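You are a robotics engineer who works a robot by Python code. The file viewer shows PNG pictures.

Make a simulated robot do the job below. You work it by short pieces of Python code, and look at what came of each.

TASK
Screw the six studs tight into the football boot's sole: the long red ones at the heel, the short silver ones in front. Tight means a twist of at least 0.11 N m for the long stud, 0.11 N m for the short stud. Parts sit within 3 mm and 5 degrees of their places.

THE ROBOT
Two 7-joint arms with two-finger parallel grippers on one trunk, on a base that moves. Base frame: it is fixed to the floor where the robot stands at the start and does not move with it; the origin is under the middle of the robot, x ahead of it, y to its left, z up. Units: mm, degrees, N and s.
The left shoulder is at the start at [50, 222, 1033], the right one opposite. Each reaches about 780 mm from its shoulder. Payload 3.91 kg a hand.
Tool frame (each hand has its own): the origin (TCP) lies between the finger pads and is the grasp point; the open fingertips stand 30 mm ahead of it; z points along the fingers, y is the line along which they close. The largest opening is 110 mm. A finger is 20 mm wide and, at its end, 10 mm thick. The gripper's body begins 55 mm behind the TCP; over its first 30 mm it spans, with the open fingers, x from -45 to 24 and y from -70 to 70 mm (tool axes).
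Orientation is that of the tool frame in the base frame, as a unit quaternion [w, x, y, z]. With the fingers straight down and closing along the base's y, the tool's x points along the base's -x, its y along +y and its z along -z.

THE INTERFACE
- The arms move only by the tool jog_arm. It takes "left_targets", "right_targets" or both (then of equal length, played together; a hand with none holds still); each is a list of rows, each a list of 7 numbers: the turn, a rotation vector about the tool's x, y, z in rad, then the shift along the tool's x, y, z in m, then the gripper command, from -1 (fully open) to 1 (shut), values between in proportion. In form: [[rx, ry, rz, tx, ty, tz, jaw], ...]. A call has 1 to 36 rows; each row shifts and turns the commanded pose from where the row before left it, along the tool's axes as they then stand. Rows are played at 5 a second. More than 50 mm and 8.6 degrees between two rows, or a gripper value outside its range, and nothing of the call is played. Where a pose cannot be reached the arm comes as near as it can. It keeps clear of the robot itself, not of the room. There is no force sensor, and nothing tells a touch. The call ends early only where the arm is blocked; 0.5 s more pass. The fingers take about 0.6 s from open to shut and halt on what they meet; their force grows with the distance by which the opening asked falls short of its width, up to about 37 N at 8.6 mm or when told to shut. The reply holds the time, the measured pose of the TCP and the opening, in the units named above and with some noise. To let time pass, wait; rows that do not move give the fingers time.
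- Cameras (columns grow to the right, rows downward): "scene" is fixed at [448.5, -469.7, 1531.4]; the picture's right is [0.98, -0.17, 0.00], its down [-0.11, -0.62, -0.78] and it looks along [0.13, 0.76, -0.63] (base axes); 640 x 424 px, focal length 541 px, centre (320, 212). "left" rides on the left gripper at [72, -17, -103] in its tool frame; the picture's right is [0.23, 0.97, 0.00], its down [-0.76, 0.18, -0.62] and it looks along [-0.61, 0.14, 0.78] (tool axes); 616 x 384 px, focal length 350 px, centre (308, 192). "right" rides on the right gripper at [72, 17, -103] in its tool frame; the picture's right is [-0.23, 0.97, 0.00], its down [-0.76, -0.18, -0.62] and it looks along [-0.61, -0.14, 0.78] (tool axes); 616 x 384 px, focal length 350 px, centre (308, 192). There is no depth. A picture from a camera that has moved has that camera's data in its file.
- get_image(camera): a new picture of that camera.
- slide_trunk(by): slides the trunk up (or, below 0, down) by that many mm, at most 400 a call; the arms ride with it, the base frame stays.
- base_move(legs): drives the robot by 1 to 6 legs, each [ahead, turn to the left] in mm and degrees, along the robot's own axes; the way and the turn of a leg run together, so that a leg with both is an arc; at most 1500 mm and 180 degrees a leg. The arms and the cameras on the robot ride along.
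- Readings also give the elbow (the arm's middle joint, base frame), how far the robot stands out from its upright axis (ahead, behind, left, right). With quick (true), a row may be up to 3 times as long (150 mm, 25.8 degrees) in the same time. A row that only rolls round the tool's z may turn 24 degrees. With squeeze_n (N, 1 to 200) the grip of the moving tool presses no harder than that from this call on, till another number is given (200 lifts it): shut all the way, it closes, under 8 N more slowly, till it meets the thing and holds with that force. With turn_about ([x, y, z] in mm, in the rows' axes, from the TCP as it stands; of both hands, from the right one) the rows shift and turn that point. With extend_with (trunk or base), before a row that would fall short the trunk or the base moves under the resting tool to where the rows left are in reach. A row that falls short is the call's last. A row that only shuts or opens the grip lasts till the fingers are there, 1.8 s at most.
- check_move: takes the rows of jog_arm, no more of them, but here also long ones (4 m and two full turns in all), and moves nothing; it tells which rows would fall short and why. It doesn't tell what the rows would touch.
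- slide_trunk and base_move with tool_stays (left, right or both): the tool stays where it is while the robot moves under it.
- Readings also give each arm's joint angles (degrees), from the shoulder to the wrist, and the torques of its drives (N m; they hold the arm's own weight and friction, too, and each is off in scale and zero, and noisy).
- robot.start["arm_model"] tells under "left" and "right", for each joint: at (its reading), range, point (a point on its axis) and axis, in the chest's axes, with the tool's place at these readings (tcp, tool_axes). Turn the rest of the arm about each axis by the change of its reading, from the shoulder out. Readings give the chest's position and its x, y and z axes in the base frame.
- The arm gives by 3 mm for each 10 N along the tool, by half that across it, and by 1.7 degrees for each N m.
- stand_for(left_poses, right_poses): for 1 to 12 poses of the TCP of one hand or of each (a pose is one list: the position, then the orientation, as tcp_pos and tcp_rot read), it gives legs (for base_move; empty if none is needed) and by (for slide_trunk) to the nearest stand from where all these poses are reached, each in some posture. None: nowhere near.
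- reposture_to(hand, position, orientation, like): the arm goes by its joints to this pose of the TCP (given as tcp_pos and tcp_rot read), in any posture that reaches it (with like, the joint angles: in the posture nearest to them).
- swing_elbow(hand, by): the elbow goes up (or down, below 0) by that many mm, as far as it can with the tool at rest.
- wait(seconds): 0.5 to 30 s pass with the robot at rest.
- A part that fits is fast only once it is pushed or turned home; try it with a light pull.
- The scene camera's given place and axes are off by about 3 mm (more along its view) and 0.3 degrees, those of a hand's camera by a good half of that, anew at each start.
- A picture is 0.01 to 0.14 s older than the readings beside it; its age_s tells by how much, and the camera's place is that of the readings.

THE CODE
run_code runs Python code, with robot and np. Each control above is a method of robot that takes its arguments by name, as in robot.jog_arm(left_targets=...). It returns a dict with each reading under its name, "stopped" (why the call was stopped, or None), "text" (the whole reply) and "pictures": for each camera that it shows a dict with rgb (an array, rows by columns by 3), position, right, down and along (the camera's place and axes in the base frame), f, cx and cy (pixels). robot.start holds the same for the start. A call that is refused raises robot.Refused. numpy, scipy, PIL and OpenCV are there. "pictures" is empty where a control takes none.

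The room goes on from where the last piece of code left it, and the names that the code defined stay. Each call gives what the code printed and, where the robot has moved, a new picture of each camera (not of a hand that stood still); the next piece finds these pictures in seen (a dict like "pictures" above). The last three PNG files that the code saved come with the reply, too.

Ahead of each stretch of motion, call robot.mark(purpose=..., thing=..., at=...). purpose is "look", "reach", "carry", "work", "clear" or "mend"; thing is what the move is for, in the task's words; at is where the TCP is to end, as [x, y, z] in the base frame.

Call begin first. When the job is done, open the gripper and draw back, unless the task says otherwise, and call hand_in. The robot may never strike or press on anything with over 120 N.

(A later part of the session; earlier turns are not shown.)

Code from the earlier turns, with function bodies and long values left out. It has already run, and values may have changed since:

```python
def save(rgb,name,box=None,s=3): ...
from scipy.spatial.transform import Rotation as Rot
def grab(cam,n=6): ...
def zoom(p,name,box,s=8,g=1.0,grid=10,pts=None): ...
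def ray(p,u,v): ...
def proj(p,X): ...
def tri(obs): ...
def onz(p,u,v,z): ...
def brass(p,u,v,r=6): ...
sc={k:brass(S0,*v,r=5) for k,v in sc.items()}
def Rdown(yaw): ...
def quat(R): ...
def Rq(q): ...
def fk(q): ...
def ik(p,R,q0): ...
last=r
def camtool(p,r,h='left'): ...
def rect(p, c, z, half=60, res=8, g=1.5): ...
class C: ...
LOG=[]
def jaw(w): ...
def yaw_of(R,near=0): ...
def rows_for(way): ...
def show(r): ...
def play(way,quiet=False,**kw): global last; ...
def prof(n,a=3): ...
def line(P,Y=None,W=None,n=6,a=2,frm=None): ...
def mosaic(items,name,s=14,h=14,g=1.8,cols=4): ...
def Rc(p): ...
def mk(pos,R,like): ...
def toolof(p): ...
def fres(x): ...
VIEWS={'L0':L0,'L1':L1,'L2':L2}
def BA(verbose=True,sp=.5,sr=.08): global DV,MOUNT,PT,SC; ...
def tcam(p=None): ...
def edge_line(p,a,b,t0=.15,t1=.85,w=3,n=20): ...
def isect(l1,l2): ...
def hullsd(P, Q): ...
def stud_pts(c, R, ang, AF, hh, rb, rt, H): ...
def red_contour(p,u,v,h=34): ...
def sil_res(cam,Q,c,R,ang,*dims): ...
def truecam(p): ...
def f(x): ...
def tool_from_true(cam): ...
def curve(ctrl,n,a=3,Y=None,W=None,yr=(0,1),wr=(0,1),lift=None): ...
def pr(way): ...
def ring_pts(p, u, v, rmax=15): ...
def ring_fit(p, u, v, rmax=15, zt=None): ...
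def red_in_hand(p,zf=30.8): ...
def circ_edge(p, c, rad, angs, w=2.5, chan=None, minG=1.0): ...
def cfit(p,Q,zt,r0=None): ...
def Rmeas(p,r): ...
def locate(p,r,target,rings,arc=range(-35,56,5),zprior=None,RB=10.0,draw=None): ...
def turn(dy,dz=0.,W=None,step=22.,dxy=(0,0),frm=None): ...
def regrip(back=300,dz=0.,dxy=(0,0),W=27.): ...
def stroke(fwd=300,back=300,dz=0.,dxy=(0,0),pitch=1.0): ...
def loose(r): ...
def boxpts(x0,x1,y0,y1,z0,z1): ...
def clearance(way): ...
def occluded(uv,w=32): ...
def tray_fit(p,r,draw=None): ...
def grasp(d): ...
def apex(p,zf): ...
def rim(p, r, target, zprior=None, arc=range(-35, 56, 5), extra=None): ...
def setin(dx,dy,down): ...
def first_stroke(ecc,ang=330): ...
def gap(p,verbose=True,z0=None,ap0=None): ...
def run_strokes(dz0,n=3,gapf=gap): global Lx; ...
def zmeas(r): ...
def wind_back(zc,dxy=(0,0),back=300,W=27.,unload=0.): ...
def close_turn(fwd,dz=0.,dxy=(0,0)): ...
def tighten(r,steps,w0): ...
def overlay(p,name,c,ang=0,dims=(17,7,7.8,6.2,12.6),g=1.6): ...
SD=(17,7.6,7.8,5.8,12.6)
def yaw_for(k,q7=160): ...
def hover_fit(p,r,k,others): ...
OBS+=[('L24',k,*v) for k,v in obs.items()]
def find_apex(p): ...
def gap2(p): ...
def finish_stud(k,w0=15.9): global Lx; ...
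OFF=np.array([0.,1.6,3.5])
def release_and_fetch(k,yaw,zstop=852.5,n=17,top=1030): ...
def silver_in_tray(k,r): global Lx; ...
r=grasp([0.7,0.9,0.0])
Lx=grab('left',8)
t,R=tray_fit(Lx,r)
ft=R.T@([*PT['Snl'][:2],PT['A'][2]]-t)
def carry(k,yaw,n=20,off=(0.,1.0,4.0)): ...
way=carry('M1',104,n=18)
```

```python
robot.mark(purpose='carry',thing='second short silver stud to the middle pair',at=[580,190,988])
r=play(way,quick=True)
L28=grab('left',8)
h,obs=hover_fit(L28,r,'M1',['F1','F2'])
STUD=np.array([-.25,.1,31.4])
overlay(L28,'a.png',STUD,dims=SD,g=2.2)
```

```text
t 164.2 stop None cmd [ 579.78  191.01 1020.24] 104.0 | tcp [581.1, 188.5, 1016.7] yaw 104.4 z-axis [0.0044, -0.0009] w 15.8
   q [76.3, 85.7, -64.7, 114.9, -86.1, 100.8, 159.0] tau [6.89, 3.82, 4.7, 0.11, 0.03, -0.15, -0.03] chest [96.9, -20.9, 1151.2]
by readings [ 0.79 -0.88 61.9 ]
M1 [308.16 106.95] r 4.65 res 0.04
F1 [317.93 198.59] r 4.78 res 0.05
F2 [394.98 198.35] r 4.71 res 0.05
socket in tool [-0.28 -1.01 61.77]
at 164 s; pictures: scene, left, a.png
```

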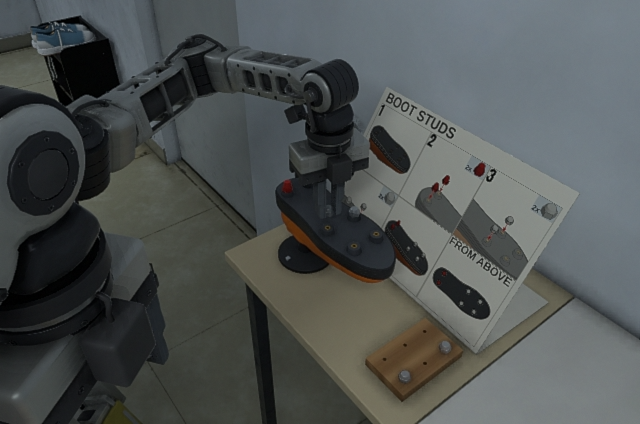

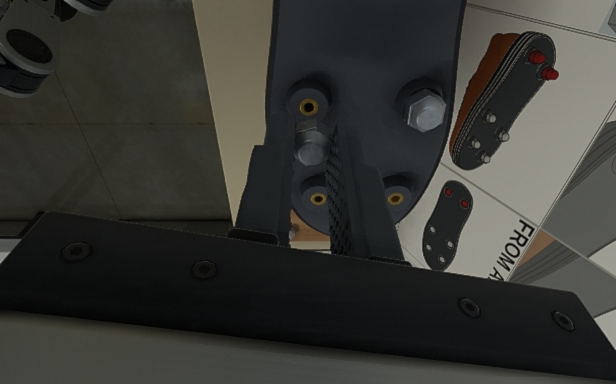

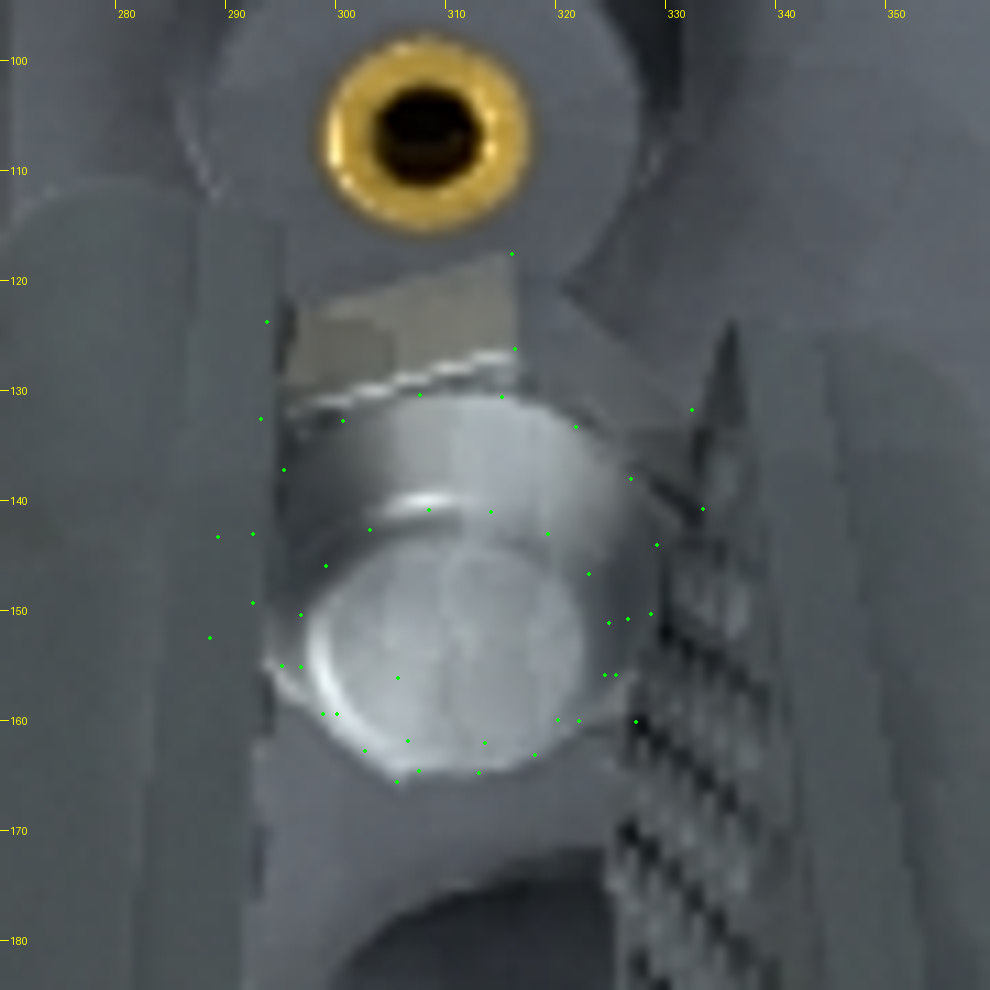

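```python
VIEWS['L28']=L28;OBS+=[('L28',k,*v) for k,v in obs.items()]
cs=BA(verbose=False,sp=.7,sr=.12);print({k:PT[k] for k in sc})
d=Rdown(C.yaw)@(h-STUD-[-.4,0,7.3]);print(d)
r=play(line(C.p+d,Y=110,n=4,a=1))
L29=grab('left',8)
h=locate(L29,r,'M1',['F1'],draw='b.png');rim(L29,r,'M1',h[2])
```

```text
{'H1': array([528.05, 304.58, 953.07]), 'H2': array([568.85, 325.95, 953.08]), 'M1': array([579.8 , 190.04, 953.06]), 'M2': array([630.66, 216.52, 953.05]), 'F1': array([612.98, 139.41, 953.08]), 'F2': array([654.6 , 161.34, 953.07])}
[ -1.17   0.09 -23.07]
t 165.4 stop None cmd [578.61 191.1  997.17] 110.0 | tcp [578.2, 188.4, 991.9] yaw 110.4 z-axis [0.0028, 0.0005] w 15.8
   q [73.5, 86.5, -66.5, 115.9, -87.9, 96.7, 164.8] tau [6.95, 3.71, 4.64, -0.22, -0.04, -0.12, 0.02] chest [96.9, -20.9, 1151.2]
socket in tool [-0.38  0.6  38.4 ] by readings [ 0.17  1.43 39.  ] n [48, 19] res 0.44
by readings [ 0.17  1.43 39.  ]
by rim [-0.41  0.78 38.4 ] n 19 res 0.06
at 165 s; pictures: scene, left, b.png
```

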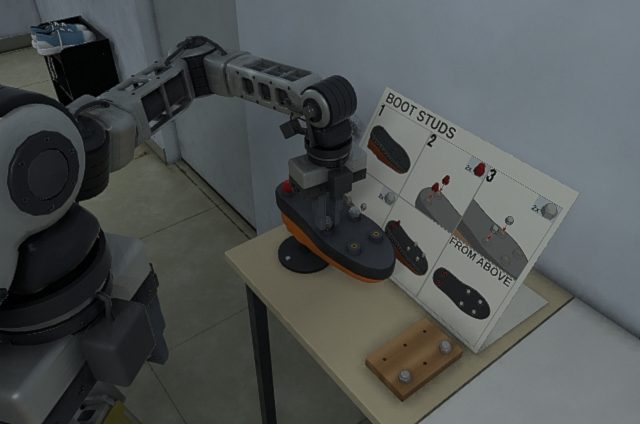

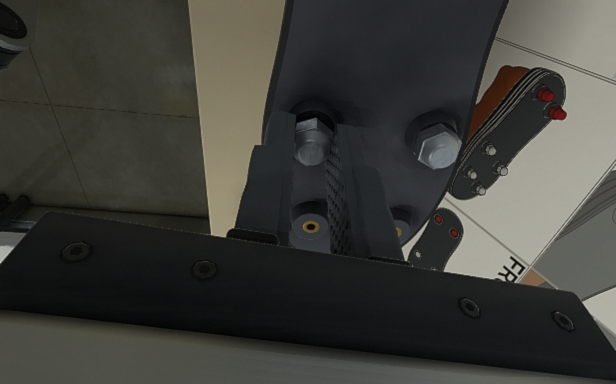

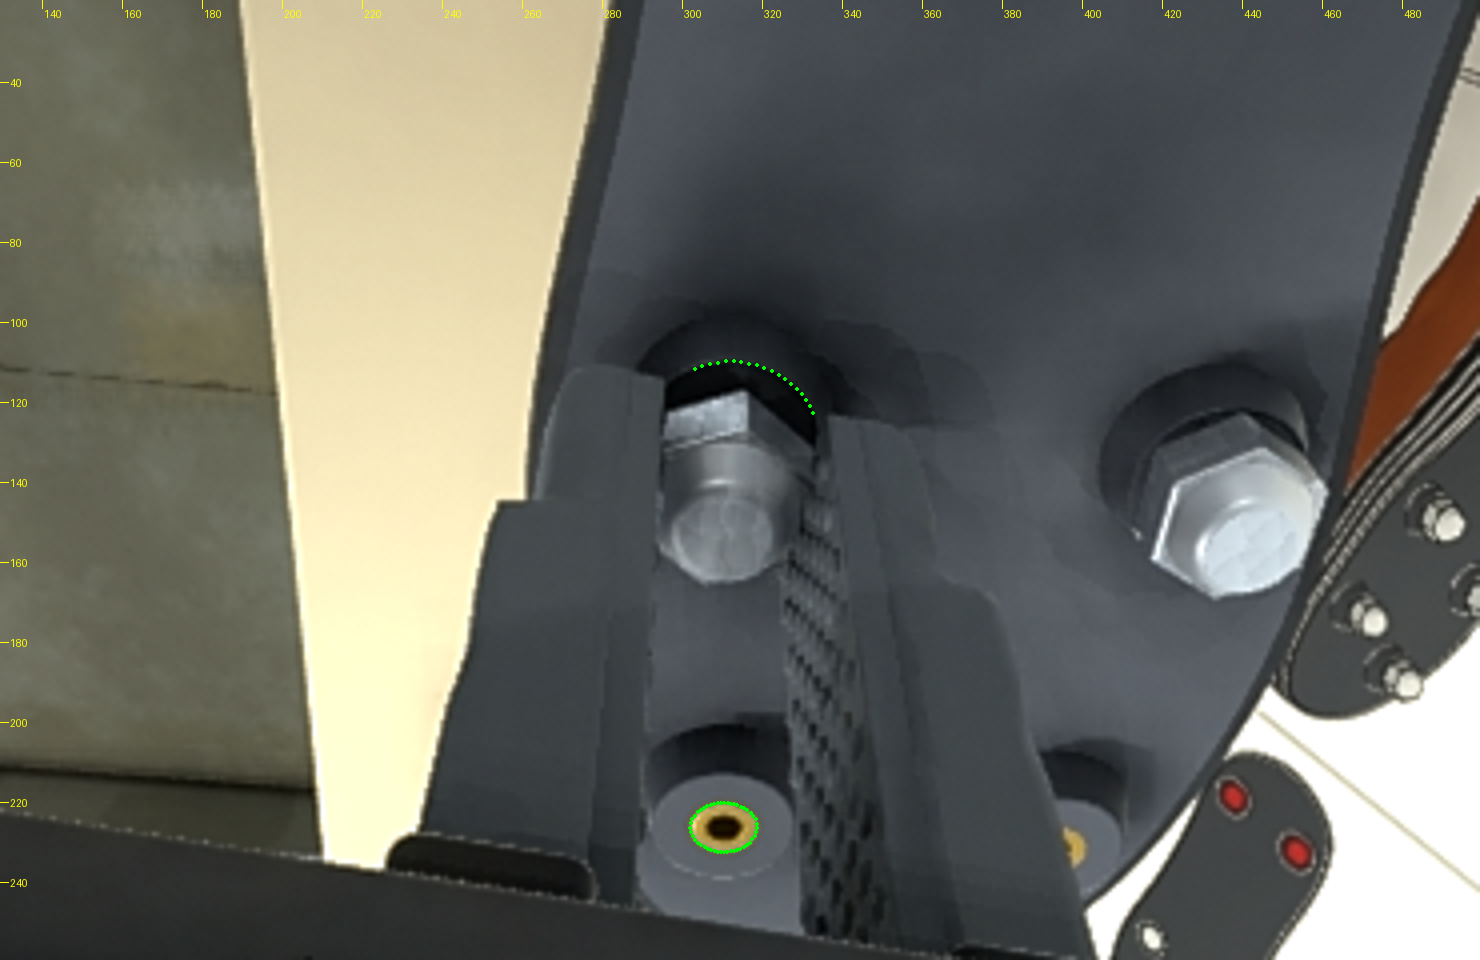

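```python
robot.mark(purpose='work',thing='screw in the second short stud',at=[579.8,190,986])
r=setin(-0.15,0.5,5.4)
L30=grab('left',8)
h=locate(L30,r,'M1',['F1']);g0=gap2(L30)
if 3.0<g0<3.8 and abs(h[1]-.1)<.6:
    r=play(first_stroke((-0.25,0.1)),quick=True)
    Lx=grab('left',8);gap2(Lx)
else: Lx=L30
zoom(Lx,'a.png',(255,90,385,210),8,2.1)
```

```text
t 166.6 stop None cmd [579.13 191.13 991.77] 110.0 | tcp [579.5, 189.0, 988.9] yaw 110.4 z-axis [0.0016, -0.0011] w 15.8
   q [73.0, 86.5, -66.8, 115.8, -88.3, 95.9, 164.7] tau [5.85, 3.27, 3.93, -0.27, -0.03, -0.05, -0.05] chest [96.7, -21.0, 1151.3]
socket in tool [ 0.06 -0.01 34.68] by readings [ 0.47  0.45 35.27] n [48, 19] res 0.42
apex [316.02 117.12] centre [ 0.26 -0.03] gap 3.40 contrast 13.9
t 170.2 stop None cmd [579.05 191.01 991.04] -220.0 | tcp [579.7, 189.4, 988.7] yaw -219.8 z-axis [0.0019, -0.0007] w 15.8
   q [62.2, 86.1, -56.5, 115.8, -89.1, 96.0, -165.4] tau [6.88, 4.31, 4.74, 0.29, 0.45, -0.24, -0.04] chest [96.7, -20.8, 1156.4]
apex [316.11 117.24] centre [0.21 0.02] gap 2.70 contrast 13.1
at 170 s; pictures: scene, left, a.png
```

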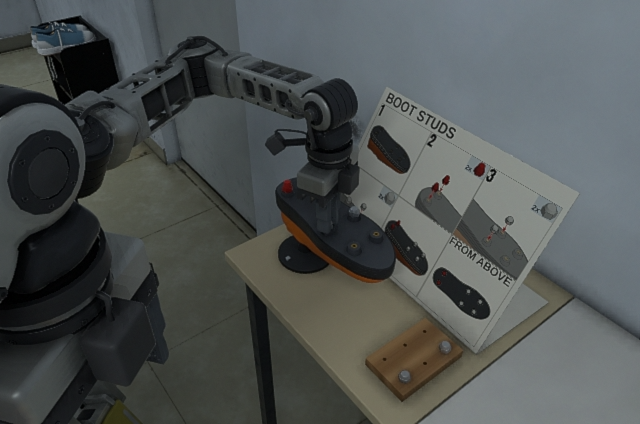

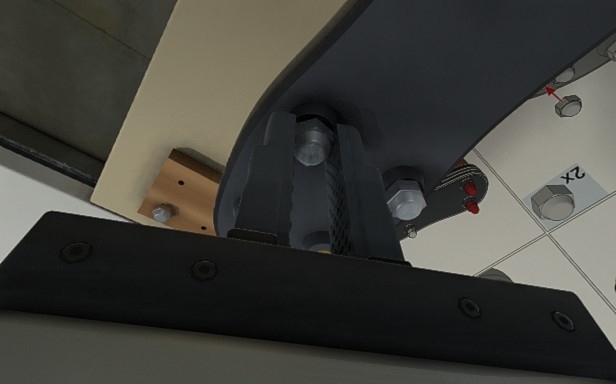

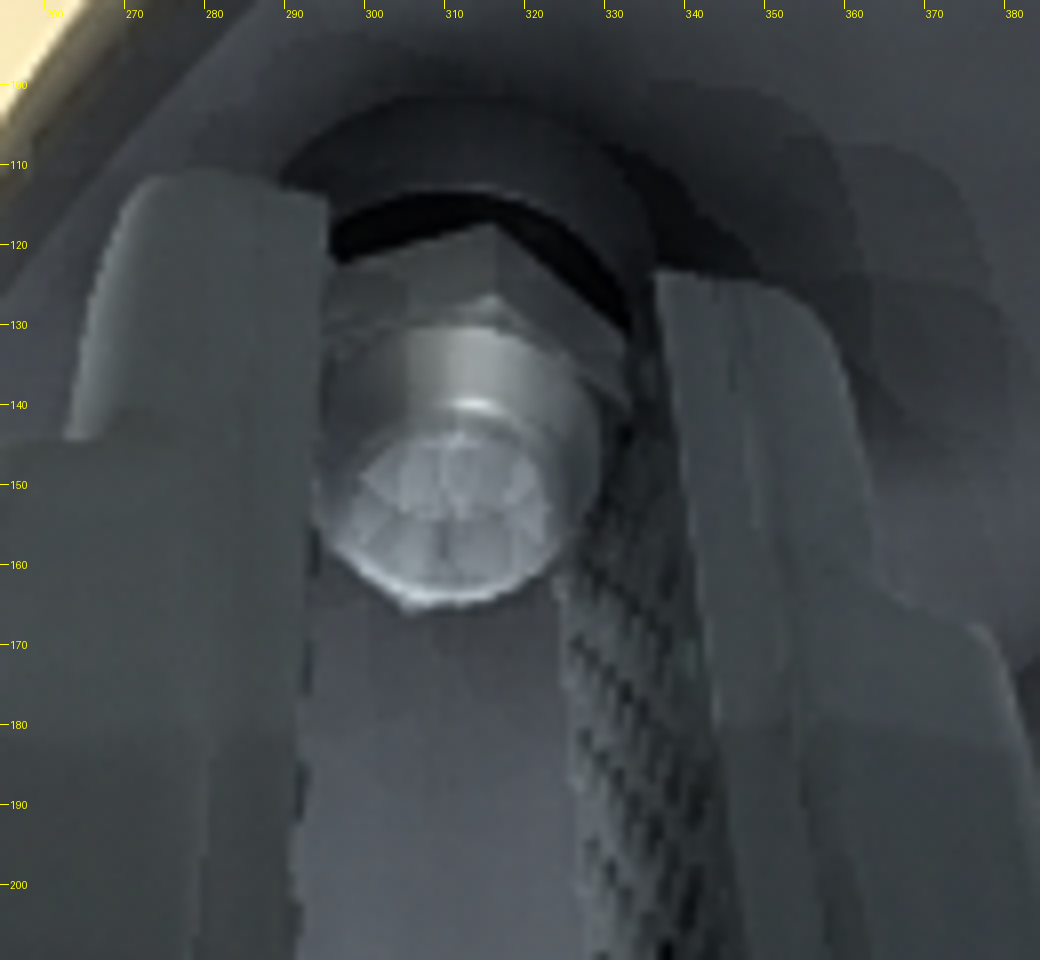

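```python
C.zoff=5.0
def finish_stud(k,w0=15.9):
    global Lx
    dxy=(C.axis-C.p)[:2];zb=953.3+30
    for i,g in enumerate((2.5,1.85,1.2,0.5)):
        tz=zb+3.2+g*.65
        r,z=wind_back(tz+C.zoff,dxy=dxy if i==0 else (0,0))
        if r['stopped']: return r
        C.zoff=.35*C.zoff+.65*(C.p[2]-z)
        Lx=grab('left',4);ap=find_apex(Lx);c=onz(tcam(),*ap,z-953.3-g)-[9.81,0,0];print('   stud in tool',c,'zoff %.1f'%C.zoff)
        dz=tz-z if abs(tz-z)>1.1 else 0.
        dy=float(np.clip(c[1]-.1,-1.5,1.5)) if abs(c[1]-.1)>1.1 else 0.
        r=close_turn(300 if i<3 else 195,dz*.9,(0,dy*.6))
        Lx=grab('left',6);gap2(Lx)
        if r['stopped'] or r['left_grip_width']>17: return r
        if i<3 and r['left_joint torques'][6]<-.2: return r
    return tighten(r,[20,12,12,12,12],w0)
r=finish_stud('M1')
Lx=grab('left',6)
zoom(Lx,'a.png',(255,90,385,210),8,2.1)
```

```text
t 173.9 stop None cmd [579.31 190.93 993.12] 80.0 | tcp [578.9, 188.7, 989.8] yaw 80.3 z-axis [0.0028, -0.0002] w 27.0
   q [55.2, 85.7, -48.7, 115.9, -89.4, 97.0, 134.9] tau [7.71, 6.97, 4.76, 0.2, 0.06, -0.07, -0.03] chest [96.7, -21.0, 1156.4]
   z true 989.8
   stud in tool [-0.02 -0.02 34.02] zoff 3.9
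t 177.9 stop None cmd [579.31 190.93 990.94] -220.0 | tcp [579.4, 188.1, 988.8] yaw -219.8 z-axis [-0.0044, -0.0005] w 15.8
   q [49.1, 85.3, -42.6, 115.7, -89.7, 97.3, -165.6] tau [6.91, 6.92, 4.83, 0.38, -0.05, -0.1, -0.07] chest [96.7, -21.0, 1156.3]
apex [315.82 117.13] centre [ 0.23 -0.11] gap 1.90 contrast 12.2
t 181.5 stop None cmd [579.31 190.93 991.6 ] 80.0 | tcp [579.2, 188.7, 988.7] yaw 80.3 z-axis [-0.0054, 0.0033] w 26.8
   q [45.0, 84.8, -38.6, 115.9, -90.3, 97.7, 134.9] tau [7.7, 7.43, 5.02, -0.04, 0.09, 0.01, 0.04] chest [97.4, -20.5, 1158.5]
   z true 988.5
   stud in tool [-0.59  0.65 33.34] zoff 3.4
t 185.2 stop None cmd [579.31 190.93 990.94] -220.0 | tcp [580.1, 188.4, 989.1] yaw -220.1 z-axis [0.005, -0.0039] w 15.5
   q [41.5, 84.8, -35.0, 115.9, -90.7, 97.2, -165.8] tau [5.85, 7.62, 3.65, 0.44, 0.36, 0.38, -0.07] chest [97.4, -20.6, 1158.5]
apex [316.61 113.22] centre [ 2.03 -0.22] gap 1.20 contrast 13.3
t 188.8 stop None cmd [579.31 190.93 990.67] 80.0 | tcp [579.1, 189.4, 987.9] yaw 80.7 z-axis [0.0056, -0.0005] w 26.8
   q [38.5, 84.7, -32.6, 116.1, -91.3, 97.1, 134.9] tau [6.8, 8.05, 4.76, 0.39, -0.06, -0.08, 0.0] chest [96.8, -21.4, 1161.5]
   z true 987.4
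   stud in tool [-1.28 -0.17 32.93] zoff 3.3
t 192.4 stop None cmd [579.31 190.93 990.  ] -220.0 | tcp [578.5, 189.5, 986.6] yaw -220.1 z-axis [-0.0026, -0.0012] w 15.9
   q [36.9, 84.2, -30.9, 115.9, -91.4, 97.6, -165.8] tau [5.98, 8.58, 3.99, 0.48, 0.11, -0.16, -0.05] chest [96.7, -21.5, 1161.5]
apex [315.76 117.83] centre [-0.08 -0.06] gap 0.60 contrast 11.9
t 196.0 stop None cmd [579.31 190.93 990.12] 80.0 | tcp [579.0, 189.2, 986.2] yaw 80.5 z-axis [0.0013, -0.0015] w 26.9
   q [34.6, 83.7, -28.3, 115.9, -91.9, 98.0, 134.9] tau [6.99, 8.67, 4.74, 0.21, -0.04, -0.09, 0.01] chest [96.8, -21.4, 1161.5]
   z true 986.1
   stud in tool [-0.74 -0.31 32.28] zoff 3.8
t 198.8 stop None cmd [579.31 190.93 989.68] -115.0 | tcp [580.0, 189.1, 986.2] yaw -114.9 z-axis [0.0066, -0.0029] w 15.6
   q [34.2, 84.2, -28.2, 116.3, -91.8, 97.3, -60.5] tau [7.29, 8.25, 4.29, 0.6, 0.33, 0.28, -0.16] chest [97.2, -21.5, 1161.5]
apex [314.88 115.59] centre [ 0.83 -0.66] gap -0.80 contrast 6.5
t 199.5 stop None cmd [579.31 190.93 989.68] -135.0 | tcp [580.1, 189.2, 986.2] yaw -133.8 z-axis [0.0, 0.0] w 16.0
   q [34.3, 84.0, -28.2, 116.1, -91.7, 97.6, -79.6] tau [7.23, 9.7, 5.07, 1.25, 0.31, 0.24, -0.58] chest [97.2, -21.4, 1161.5]
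extra 20
at 200 s; pictures: scene, left, a.png
```

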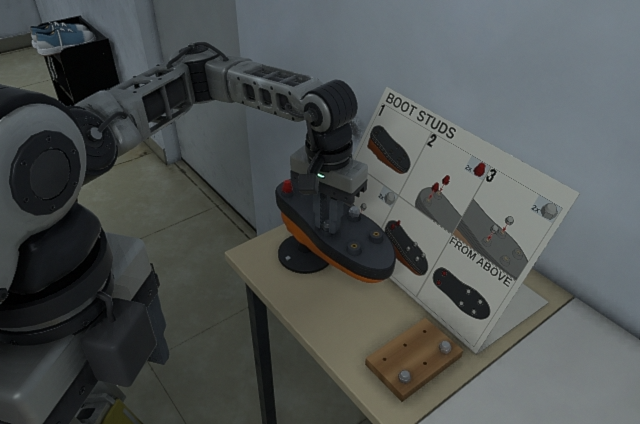

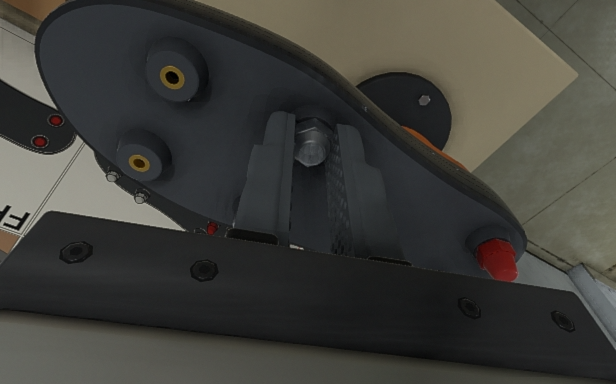

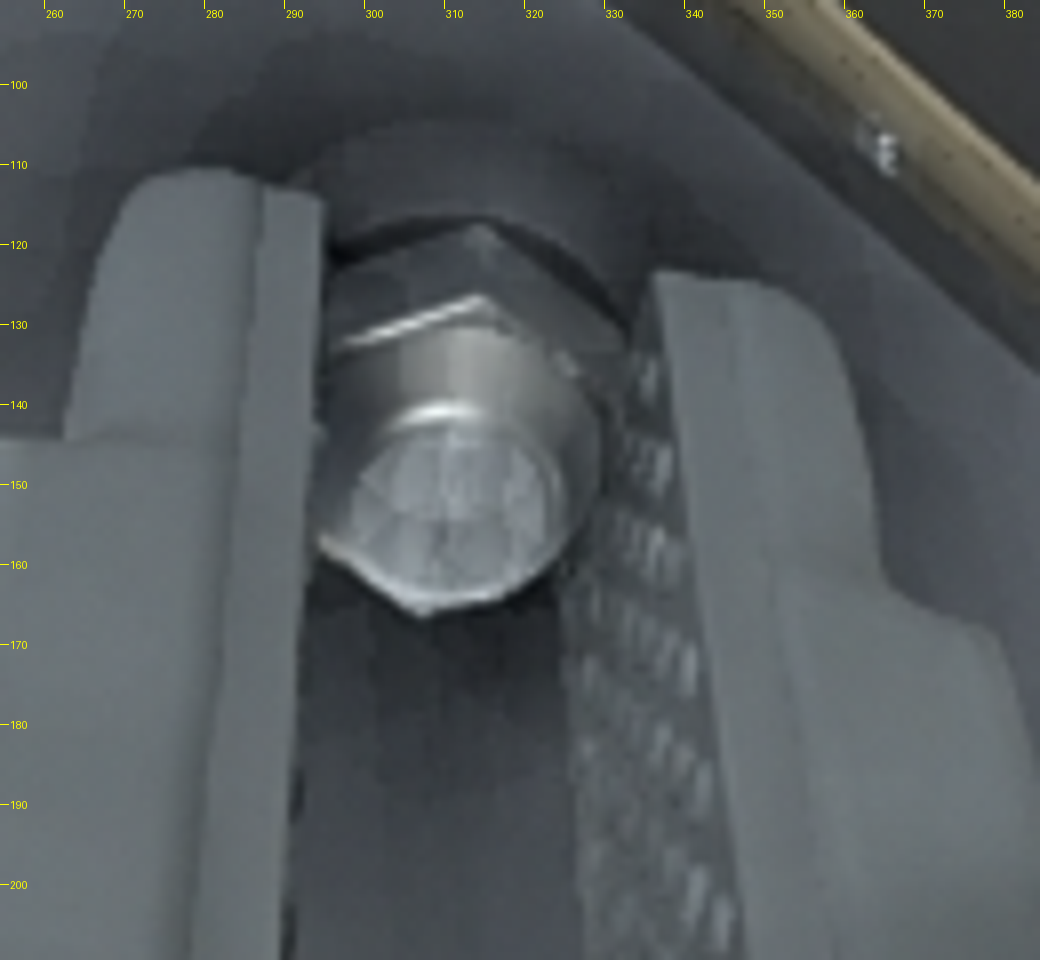

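```python
def chest(r): return Rot.from_euler('z',r['robot x, y, heading'][2],degrees=True).as_matrix(),np.array(r['chest position'])
def simulate(q,way,r):
    Rb,o=chest(r);q=np.array(q,float);out=[]
    p0,y0=None,None
    for P,Y,W in way:
        for it in range(12):
            X,R,_=fk(q);Rt=Rb.T@Rdown(Y);e=np.r_[Rb.T@(P-OFF-o)-X,300*Rot.from_matrix(Rt@R.T).as_rotvec()]
            J=np.zeros((6,7))
            for j in range(7):
                d=q.copy();d[j]+=.01;X2,R2,_=fk(d);J[:,j]=np.r_[X2-X,300*Rot.from_matrix(R2@R.T).as_rotvec()]/.01
            q=q+.4*np.linalg.pinv(J)@e
        pts=[Rb@p+o for p in fk(q)[2]];out.append((q.copy(),pts[3],pts[5]))
    return out
for Pc,Y,W,r_ in LOG:
    if Pc[2]<860 and W>20: print('tray',Pc,'elbow',r_['left_elbow'],r_['left_joint angles'])
print('now',last['left_elbow'])
for k,y in(('Snr',-93),('Sfar',-93)):
    way=release_and_fetch(k,y,zstop=854.5,n=16,top=1032)
    for q,e,w in simulate(last['left_joint angles'],way,last)[::4]: print(k,q.round(0),'elbow',e.round(0),'wrist',w.round(0))
```

```text
tray [701.3   1.4 848.6] elbow [531.1, 210.4, 1131.6] [88.2, 39.0, -108.8, 69.7, -84.0, 71.0, -37.9]
tray [719.77  61.27 850.6 ] elbow [522.7, 249.6, 1133.5] [88.9, 46.4, -109.2, 69.9, -83.5, 71.2, 14.9]
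tray [680.76  40.94 850.  ] elbow [515.1, 262.7, 1106.2] [79.9, 49.4, -94.4, 80.7, -94.7, 77.2, 24.4]
tray [640.06  19.89 852.5 ] elbow [500.7, 270.3, 1067.5] [64.8, 49.1, -75.1, 90.0, -106.3, 85.6, -28.5]
now [396.3, 410.0, 1137.7]
Snr [ 34.  84. -28. 116. -92.  98. -81.] elbow [ 396.  409. 1138.] wrist [ 579.  189. 1176.]
Snr [ 47.  71. -28. 112. -95. 114. -71.] elbow [ 437.  371. 1101.] wrist [ 592.  156. 1216.]
Snr [  64.   42.  -40.   94. -110.  121.  -44.] elbow [ 510.  239. 1073.] wrist [ 642.   26. 1216.]
Snr [  56.   35.  -46.   84. -122.  107.  -34.] elbow [ 500.  208. 1030.] wrist [ 660.  -21. 1105.]
Snr [  50.   34.  -48.   80. -125.   99.  -37.] elbow [ 488.  209. 1008.] wrist [ 660.  -21. 1041.]
Sfar [ 34.  84. -28. 116. -92.  98. -81.] elbow [ 396.  409. 1138.] wrist [ 579.  189. 1176.]
Sfar [ 48.  70. -28. 109. -96. 114. -74.] elbow [ 439.  369. 1101.] wrist [ 605.  163. 1216.]
Sfar [  68.   42.  -40.   78. -116.  118.  -59.] elbow [ 515.  238. 1088.] wrist [ 703.   60. 1216.]
Sfar [  63.   33.  -45.   61. -125.  102.  -52.] elbow [ 514.  193. 1055.] wrist [ 740.   21. 1106.]
Sfar [  58.   31.  -46.   56. -127.   94.  -54.] elbow [ 504.  188. 1033.] wrist [ 740.   21. 1041.]
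at 200 s; pictures: none, as the robot has not moved
```

```python
def jac(q):
    X,R,_=fk(q);J=np.zeros((6,7))
    for j in range(7):
        d=q.copy();d[j]+=.01;X2,R2,_=fk(d);J[:,j]=np.r_[X2-X,300*Rot.from_matrix(R2@R.T).as_rotvec()]/.01
    return J
def nullcurve(r,n=120):
    Rb,o=chest(r);q=np.array(r['left_joint angles'],float);out=[];prev=None
    for i in range(n):
        v=np.linalg.svd(jac(q))[2][-1]
        v=v*np.sign(v[0]) if prev is None else v*np.sign(v@prev)
        prev=v;q=q+v;out.append((q.copy(),Rb@fk(q)[2][3]+o))
    return out
nc=nullcurve(last)
for q,e in nc[::12]: print(q.round(0),e.round(1))
# check of the simulation on the last trip to the tray
i=[j for j,l in enumerate(LOG) if abs(l[0][2]-852.5)<.01][0];r0=LOG[i-1][3]
w=[(LOG[i-1][0]+(LOG[i][0]-LOG[i-1][0])*s+[0,0,140*np.sin(np.pi*s)*s],-93,0) for s in np.linspace(0,1,10)]
print(simulate(r0['left_joint angles'],w,r0)[-1])
```

```text
[ 35.  84. -29. 116. -92.  97. -80.] [ 396.5  409.5 1138.6]
[ 43.  85. -38. 116. -91.  96. -80.] [ 396.1  410.2 1145.3]
[ 51.  86. -46. 116. -90.  95. -80.] [ 395.8  410.7 1149.9]
[ 59.  86. -55. 116. -90.  94. -80.] [ 395.6  410.9 1153.4]
[ 68.  87. -64. 116. -89.  94. -80.] [ 395.4  411.1 1156.2]
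[ 76.  87. -72. 116. -89.  93. -80.] [ 395.3  411.2 1158.7]
[ 84.  87. -81. 116. -89.  93. -80.] [ 395.2  411.3 1161. ]
[ 92.  87. -90. 116. -89.  92. -80.] [ 395.1  411.4 1163.1]
[101.  87. -98. 116. -88.  92. -80.] [ 394.9  411.4 1165.3]
[ 109.   87. -107.  116.  -88.   91.  -80.] [ 394.8  411.4 1167.5]
(array([  59.11,   48.01,  -67.37,   90.34, -110.11,   88.84,  -29.34]), array([ 495.39,  267.9 , 1051.77]), array([ 639.97,   18.33, 1039.12]))
at 200 s; pictures: none, as the robot has not moved
```

```python
robot.mark(purpose='clear',thing='second short stud; elbow up to pass over the boot',at=[580,190,987])
r=play([(C.p.copy(),C.yaw,30.)])
r=robot.swing_elbow(hand='left',by=24);last=r;show(r);print(r['left_elbow'])
way=release_and_fetch('Snr',-93,zstop=855,n=16,top=1032)[1:]
for q,e,w in simulate(last['left_joint angles'],way,last)[3::4]: print(q.round(0),'elbow',e.round(0),'wrist',w.round(0))
print(clearance(way));print(robot.check_move(left_targets=rows_for(way))['text'])
```

```text
t 200.2 stop None cmd [579.31 190.93 989.68] -135.0 | tcp [580.0, 189.2, 986.2] yaw -135.0 z-axis [0.0008, -0.0018] w 30.1
   q [34.3, 84.0, -28.2, 116.0, -91.7, 97.6, -80.7] tau [7.57, 9.42, 4.76, 0.32, 0.1, -0.13, -0.07] chest [96.9, -21.4, 1161.5]
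t 201.6 stop None cmd [579.31 190.93 989.68] -135.0 | tcp [579.9, 189.3, 986.3] yaw -135.0 z-axis [0.0008, -0.0018] w 30.1
   q [43.1, 85.3, -38.6, 116.0, -91.0, 95.5, -80.7] tau [6.92, 8.16, 4.71, 0.14, 0.01, -0.1, -0.02] chest [96.2, -21.0, 1164.8]
[393.7, 408.9, 1147.0]
[ 53.  74. -36. 112. -93. 110. -71.] elbow [ 434.  377. 1119.] wrist [ 592.  156. 1216.]
[  66.   44.  -45.   94. -107.  118.  -43.] elbow [ 510.  248. 1088.] wrist [ 642.   26. 1216.]
[  58.   36.  -51.   83. -118.  104.  -33.] elbow [ 503.  214. 1044.] wrist [ 660.  -21. 1105.]
[  53.   35.  -53.   79. -122.   96.  -35.] elbow [ 492.  214. 1022.] wrist [ 660.  -21. 1042.]
[(0, 161), (12, 167), (99, 176), (99, 181), (99, 183), (99, 185), (99, 187), (99, 188), (99, 184), (98, 169), (101, 150), (88, 132), (68, 117), (68, 107), (68, 101), (68, 98)]
every row is in reach
at 202 s; pictures: scene, left
```

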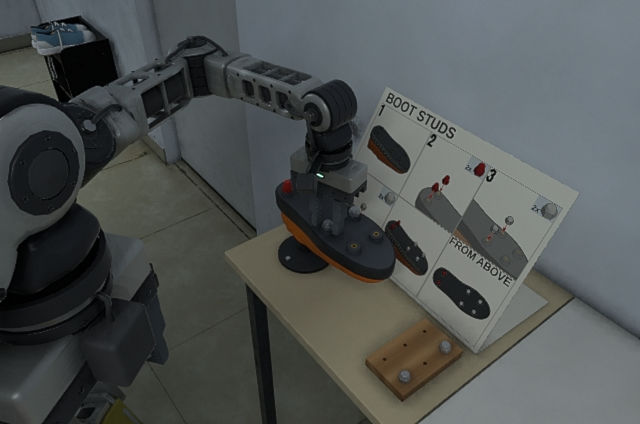

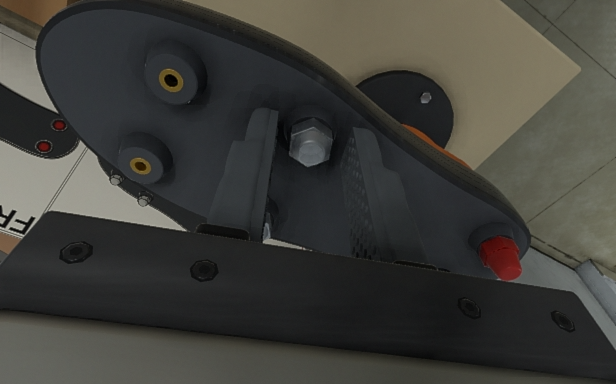

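```python
robot.mark(purpose='reach',thing='third short silver stud',at=[660.6,-20.5,847])
r=play(way,quick=True);print(r['left_elbow'])
ft=silver_in_tray('Snr',r)
```

```text
t 205.1 stop None cmd [659.91 -19.1  855.  ] -93.0 | tcp [662.2, -20.5, 851.3] yaw -93.0 z-axis [-0.0013, 0.0043] w 30.9
   q [65.7, 39.8, -74.7, 78.6, -107.8, 85.9, -30.8] tau [14.34, 2.83, 4.74, 1.57, -0.05, -0.15, 0.01] chest [96.3, -21.0, 1164.9]
[512.7, 223.0, 1067.7]
tool by tray [662.59 -20.35 850.42] by readings [661.91 -21.53 851.16] cmd-true [-2.68  1.24  4.58] n 44
foot in tool [ 0.3   1.99 34.84]
at 205 s; pictures: scene, left, b.png, a.png
```

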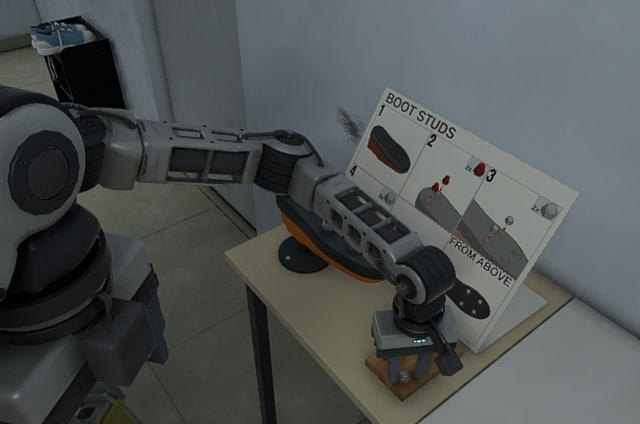

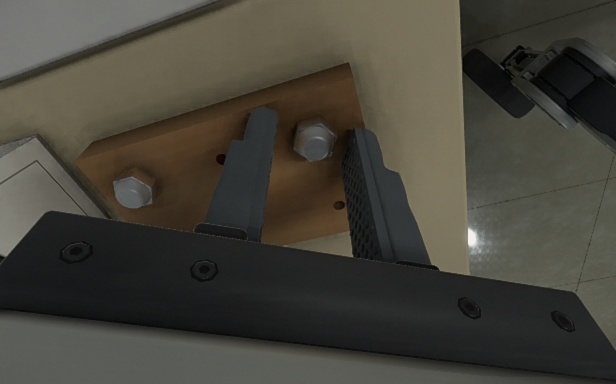

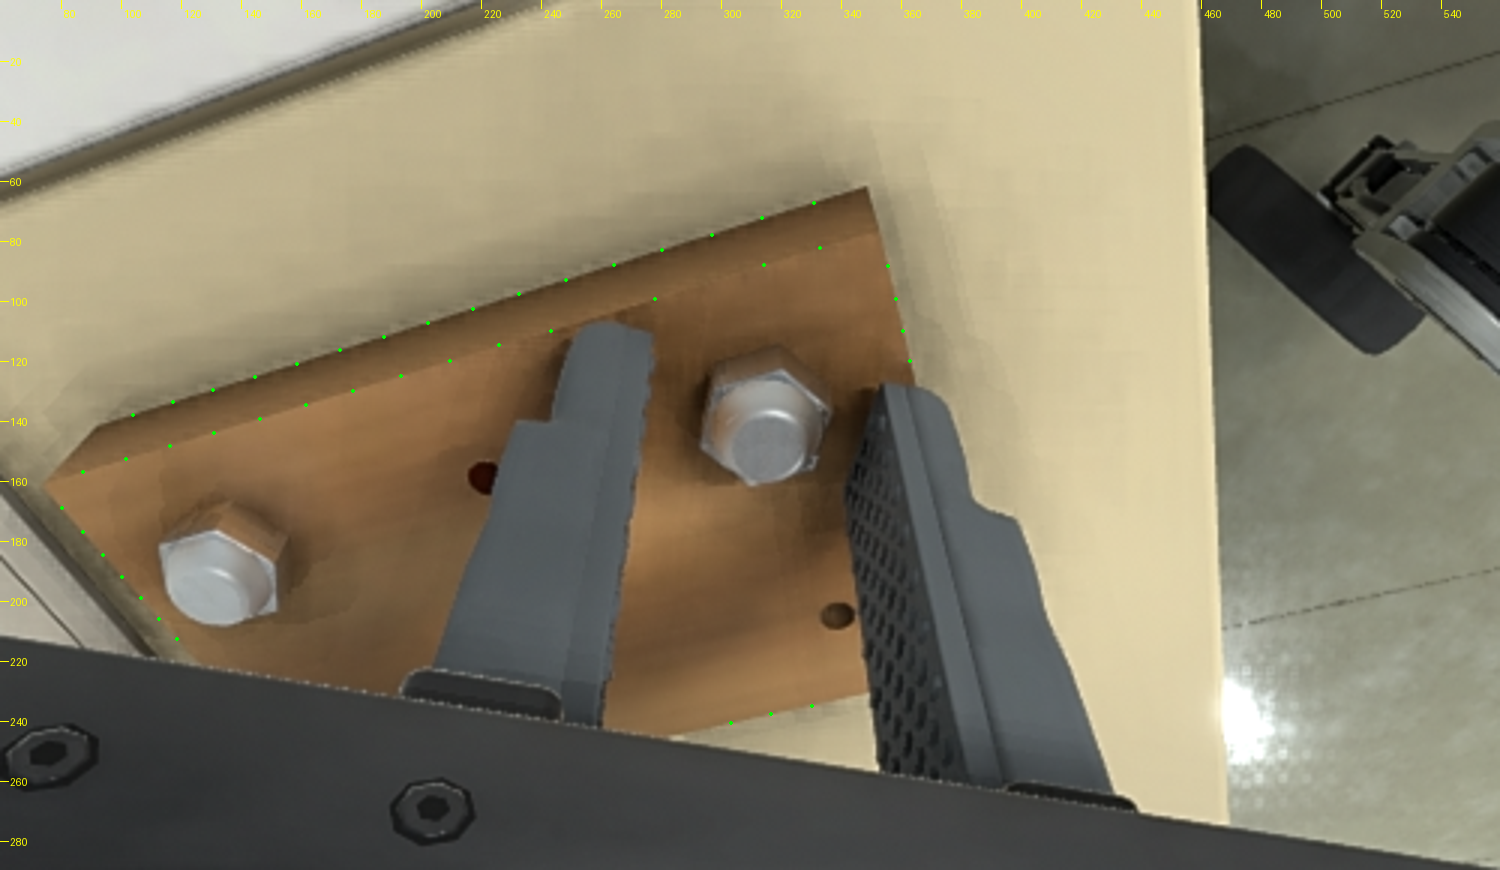

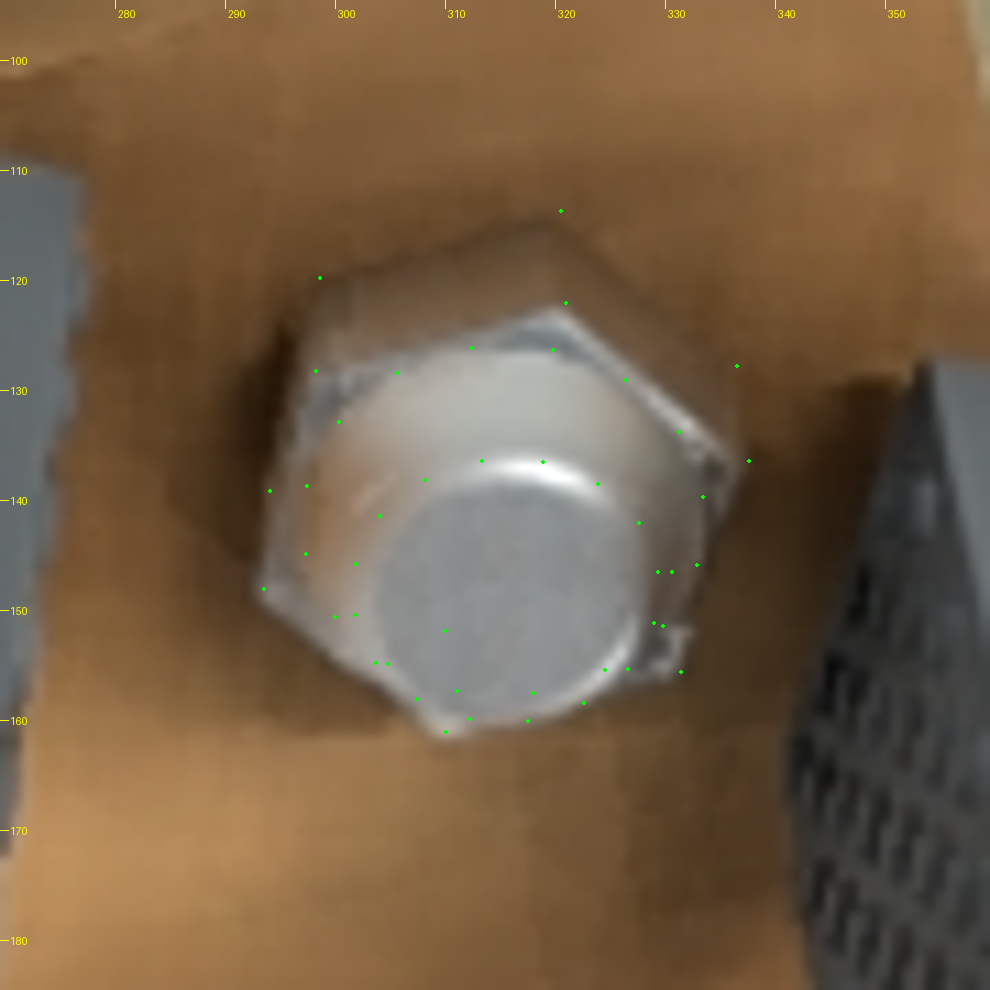

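```python
r=grasp([0.0,1.3,3.3])
Lx=grab('left',8);t,R=tray_fit(Lx,r);ft=R.T@([*PT['Snr'][:2],PT['A'][2]]-t);print('foot in tool',ft)
overlay(Lx,'a.png',ft+[-.3,-.3,0],dims=SD,g=1.9);L31=Lx
way=carry('F2',110,n=18,off=(-1.2,1.5,4.0));pr(way);print(clearance(way));print(robot.check_move(left_targets=rows_for(way))['text'])
```

```text
t 206.3 stop None cmd [658.61 -19.04 851.7 ] -93.0 | tcp [659.8, -19.8, 848.6] yaw -92.6 z-axis [0.0029, 0.0028] w 15.8
   q [65.2, 40.1, -74.9, 79.2, -108.3, 85.3, -30.0] tau [14.2, 2.86, 4.52, 1.62, 0.01, -0.12, -0.03] chest [96.2, -21.0, 1164.9]
tool by tray [660.77 -19.78 846.75] by readings [659.69 -20.09 847.4 ] cmd-true [-2.16  0.74  4.95] n 41
foot in tool [ 0.75  0.3  31.17]
[658.6 -19.  854.9] -93.0 0.0 | step 3.2 0.0
[658.6 -19.  863.4] -93.0 0.0 | step 8.5 0.0
[658.6 -19.  877.3] -93.0 0.0 | step 13.9 0.0
[658.6 -18.9 896.5] -93.0 0.0 | step 19.2 0.0
[658.6 -18.4 921. ] -93.0 0.0 | step 24.5 0.0
[658.6 -17.3 945.4] -83.9 0.0 | step 24.5 9.1
[658.5 -14.9 969.8] -71.4 0.0 | step 24.5 12.5
[658.4  -9.9 993.8] -56.4 0.0 | step 24.5 15.0
[ 658.     1.5 1015.2] -39.3 0.0 | step 24.3 17.0
[ 657.4   22.3 1027.6] -20.9 0.0 | step 24.2 18.4
[ 656.7   46.4 1031.8] -1.7 0.0 | step 24.5 19.3
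[ 656.    70.9 1033.3] 17.9 0.0 | step 24.5 19.6
[ 655.3   95.4 1033.3] 37.2 0.0 | step 24.5 19.3
[ 654.6  119.8 1031.4] 55.6 0.0 | step 24.5 18.5
[ 654.1  138.7 1028.2] 72.7 0.0 | step 19.2 17.1
[ 653.7  152.  1024.6] 87.8 0.0 | step 13.8 15.1
[ 653.5  160.  1021.5] 100.4 0.0 | step 8.5 12.6
[ 653.4  162.8 1020.1] 110.0 0.0 | step 3.2 9.6
[(68, 99), (68, 104), (68, 111), (68, 121), (87, 134), (102, 146), (97, 158), (85, 169), (93, 176), (99, 176), (99, 164), (99, 157), (99, 153), (99, 148), (99, 134), (99, 125), (99, 120), (99, 119)]
every row is in reach
at 206 s; pictures: scene, left, a.png
```

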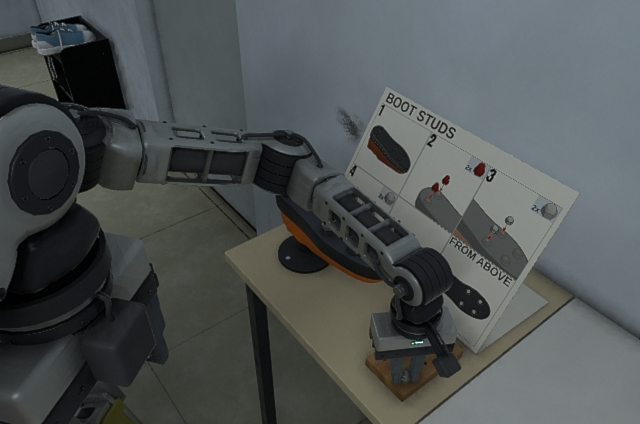

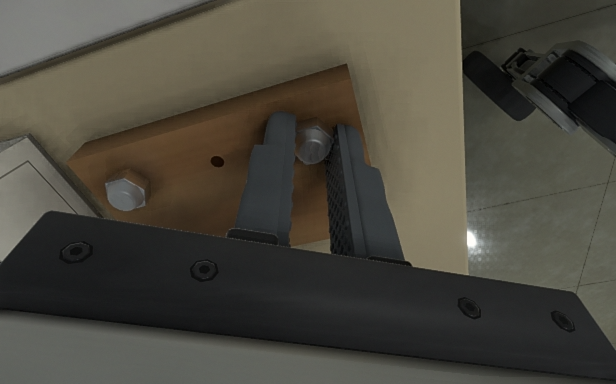

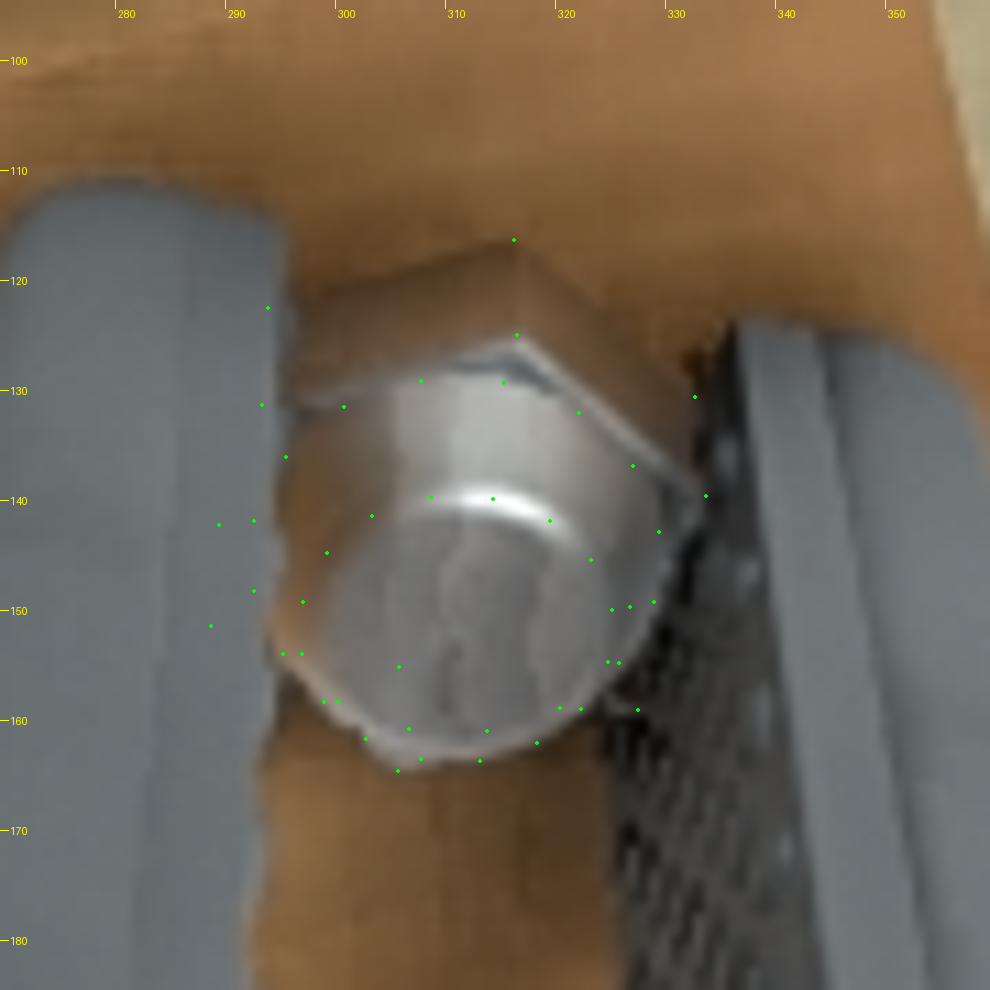

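```python
robot.mark(purpose='carry',thing='third short silver stud to the front pair',at=[654.6,161.3,988])
r=play(way,quick=True)
L32=grab('left',8)
h,obs=hover_fit(L32,r,'F2',['F1'])
STUD=np.array([.45,.1,31.2])
overlay(L32,'a.png',STUD,dims=SD,g=2.2)
```

```text
t 210.5 stop None cmd [ 653.4   162.84 1020.07] 110.0 | tcp [654.6, 161.6, 1017.1] yaw 110.1 z-axis [-0.0007, -0.0044] w 15.8
   q [76.5, 71.3, -64.9, 96.4, -92.8, 102.6, 159.1] tau [9.98, 3.62, 5.06, 0.56, 0.01, -0.14, 0.04] chest [97.1, -22.3, 1162.7]
by readings [ 0.16 -0.12 63.87]
F2 [308.81 107.71] r 4.66 res 0.03
F1 [214.99  98.97] r 4.63 res 0.05
socket in tool [-1.2  -0.44 63.09]
at 210 s; pictures: scene, left, a.png
```

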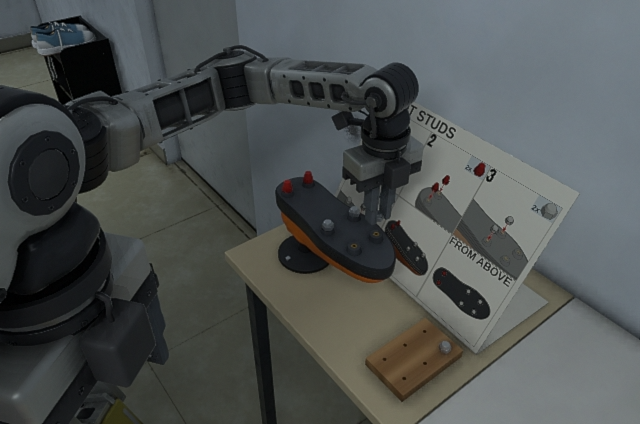

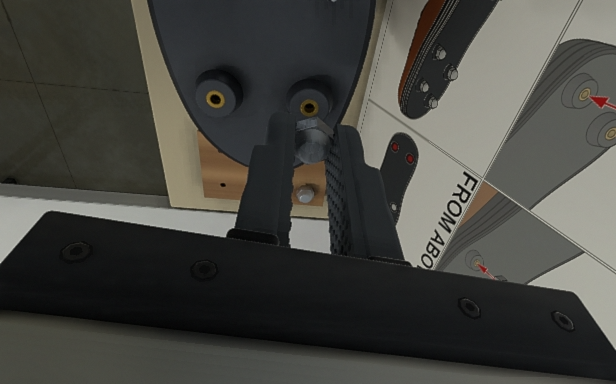

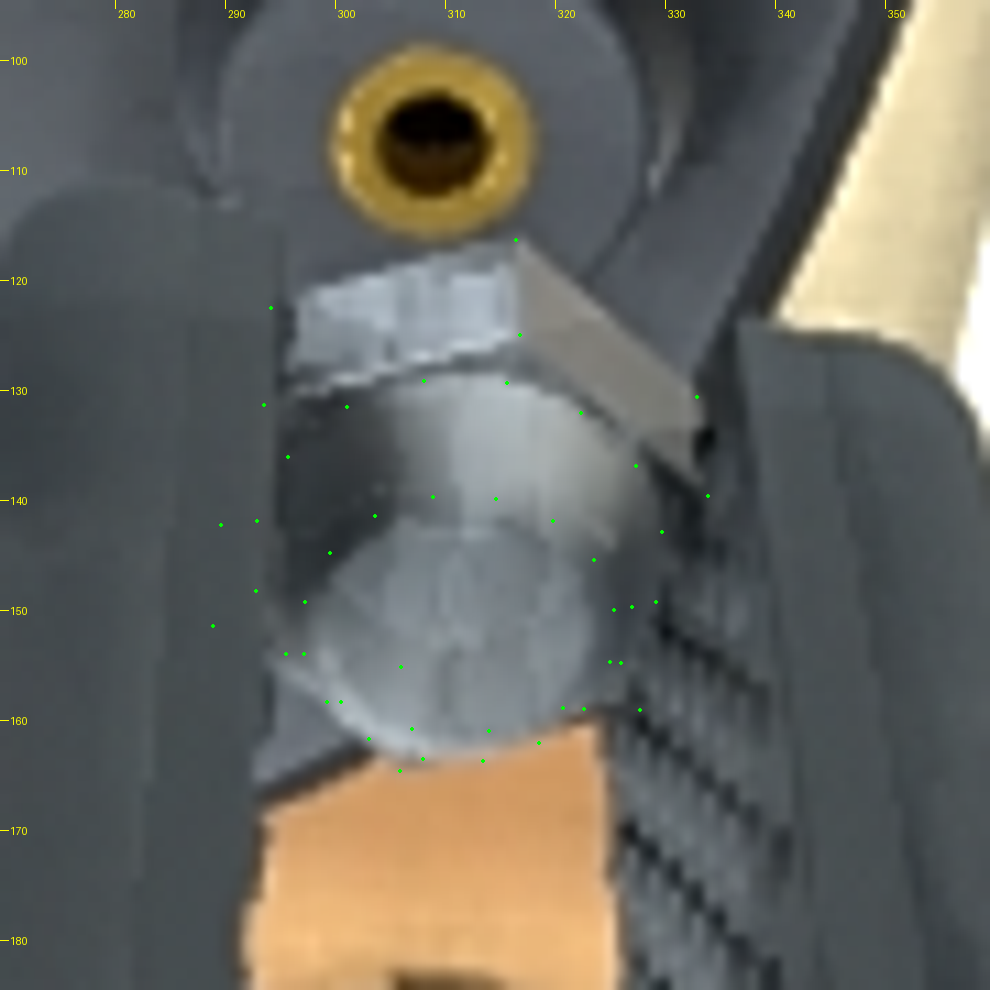

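```python
VIEWS['L32']=L32;OBS+=[('L32',k,*v) for k,v in obs.items()]
cs=BA(verbose=False,sp=.7,sr=.12);print({k:PT[k] for k in sc})
d=Rdown(C.yaw)@(h-STUD-[-.4,-.2,7.5]);print(d)
r=play(line(C.p+d,Y=116,n=4,a=1))
L33=grab('left',8)
h=locate(L33,r,'F2',['F1'],draw='b.png');rim(L33,r,'F2',h[2])
```

```text
{'H1': array([528.01, 304.5 , 953.32]), 'H2': array([568.81, 325.86, 953.32]), 'M1': array([579.76, 189.87, 953.3 ]), 'M2': array([630.63, 216.34, 953.3 ]), 'F1': array([612.91, 139.2 , 953.34]), 'F2': array([654.69, 161.03, 953.32])}
[  0.1   -1.29 -24.39]
t 211.7 stop None cmd [653.5  161.55 995.69] 116.0 | tcp [653.5, 160.8, 992.7] yaw 116.2 z-axis [-0.0045, 0.0004] w 15.8
   q [73.5, 71.7, -65.9, 97.1, -94.0, 99.0, 165.4] tau [9.65, 3.8, 4.87, 0.55, -0.1, -0.17, 0.03] chest [97.1, -22.2, 1162.7]
socket in tool [-0.58  0.67 37.47] by readings [-1.04  1.17 38.66] n [48, 19] res 0.29
by readings [-1.04  1.17 38.66]
by rim [-0.56  0.69 37.47] n 19 res 0.05
at 212 s; pictures: scene, left, b.png
```

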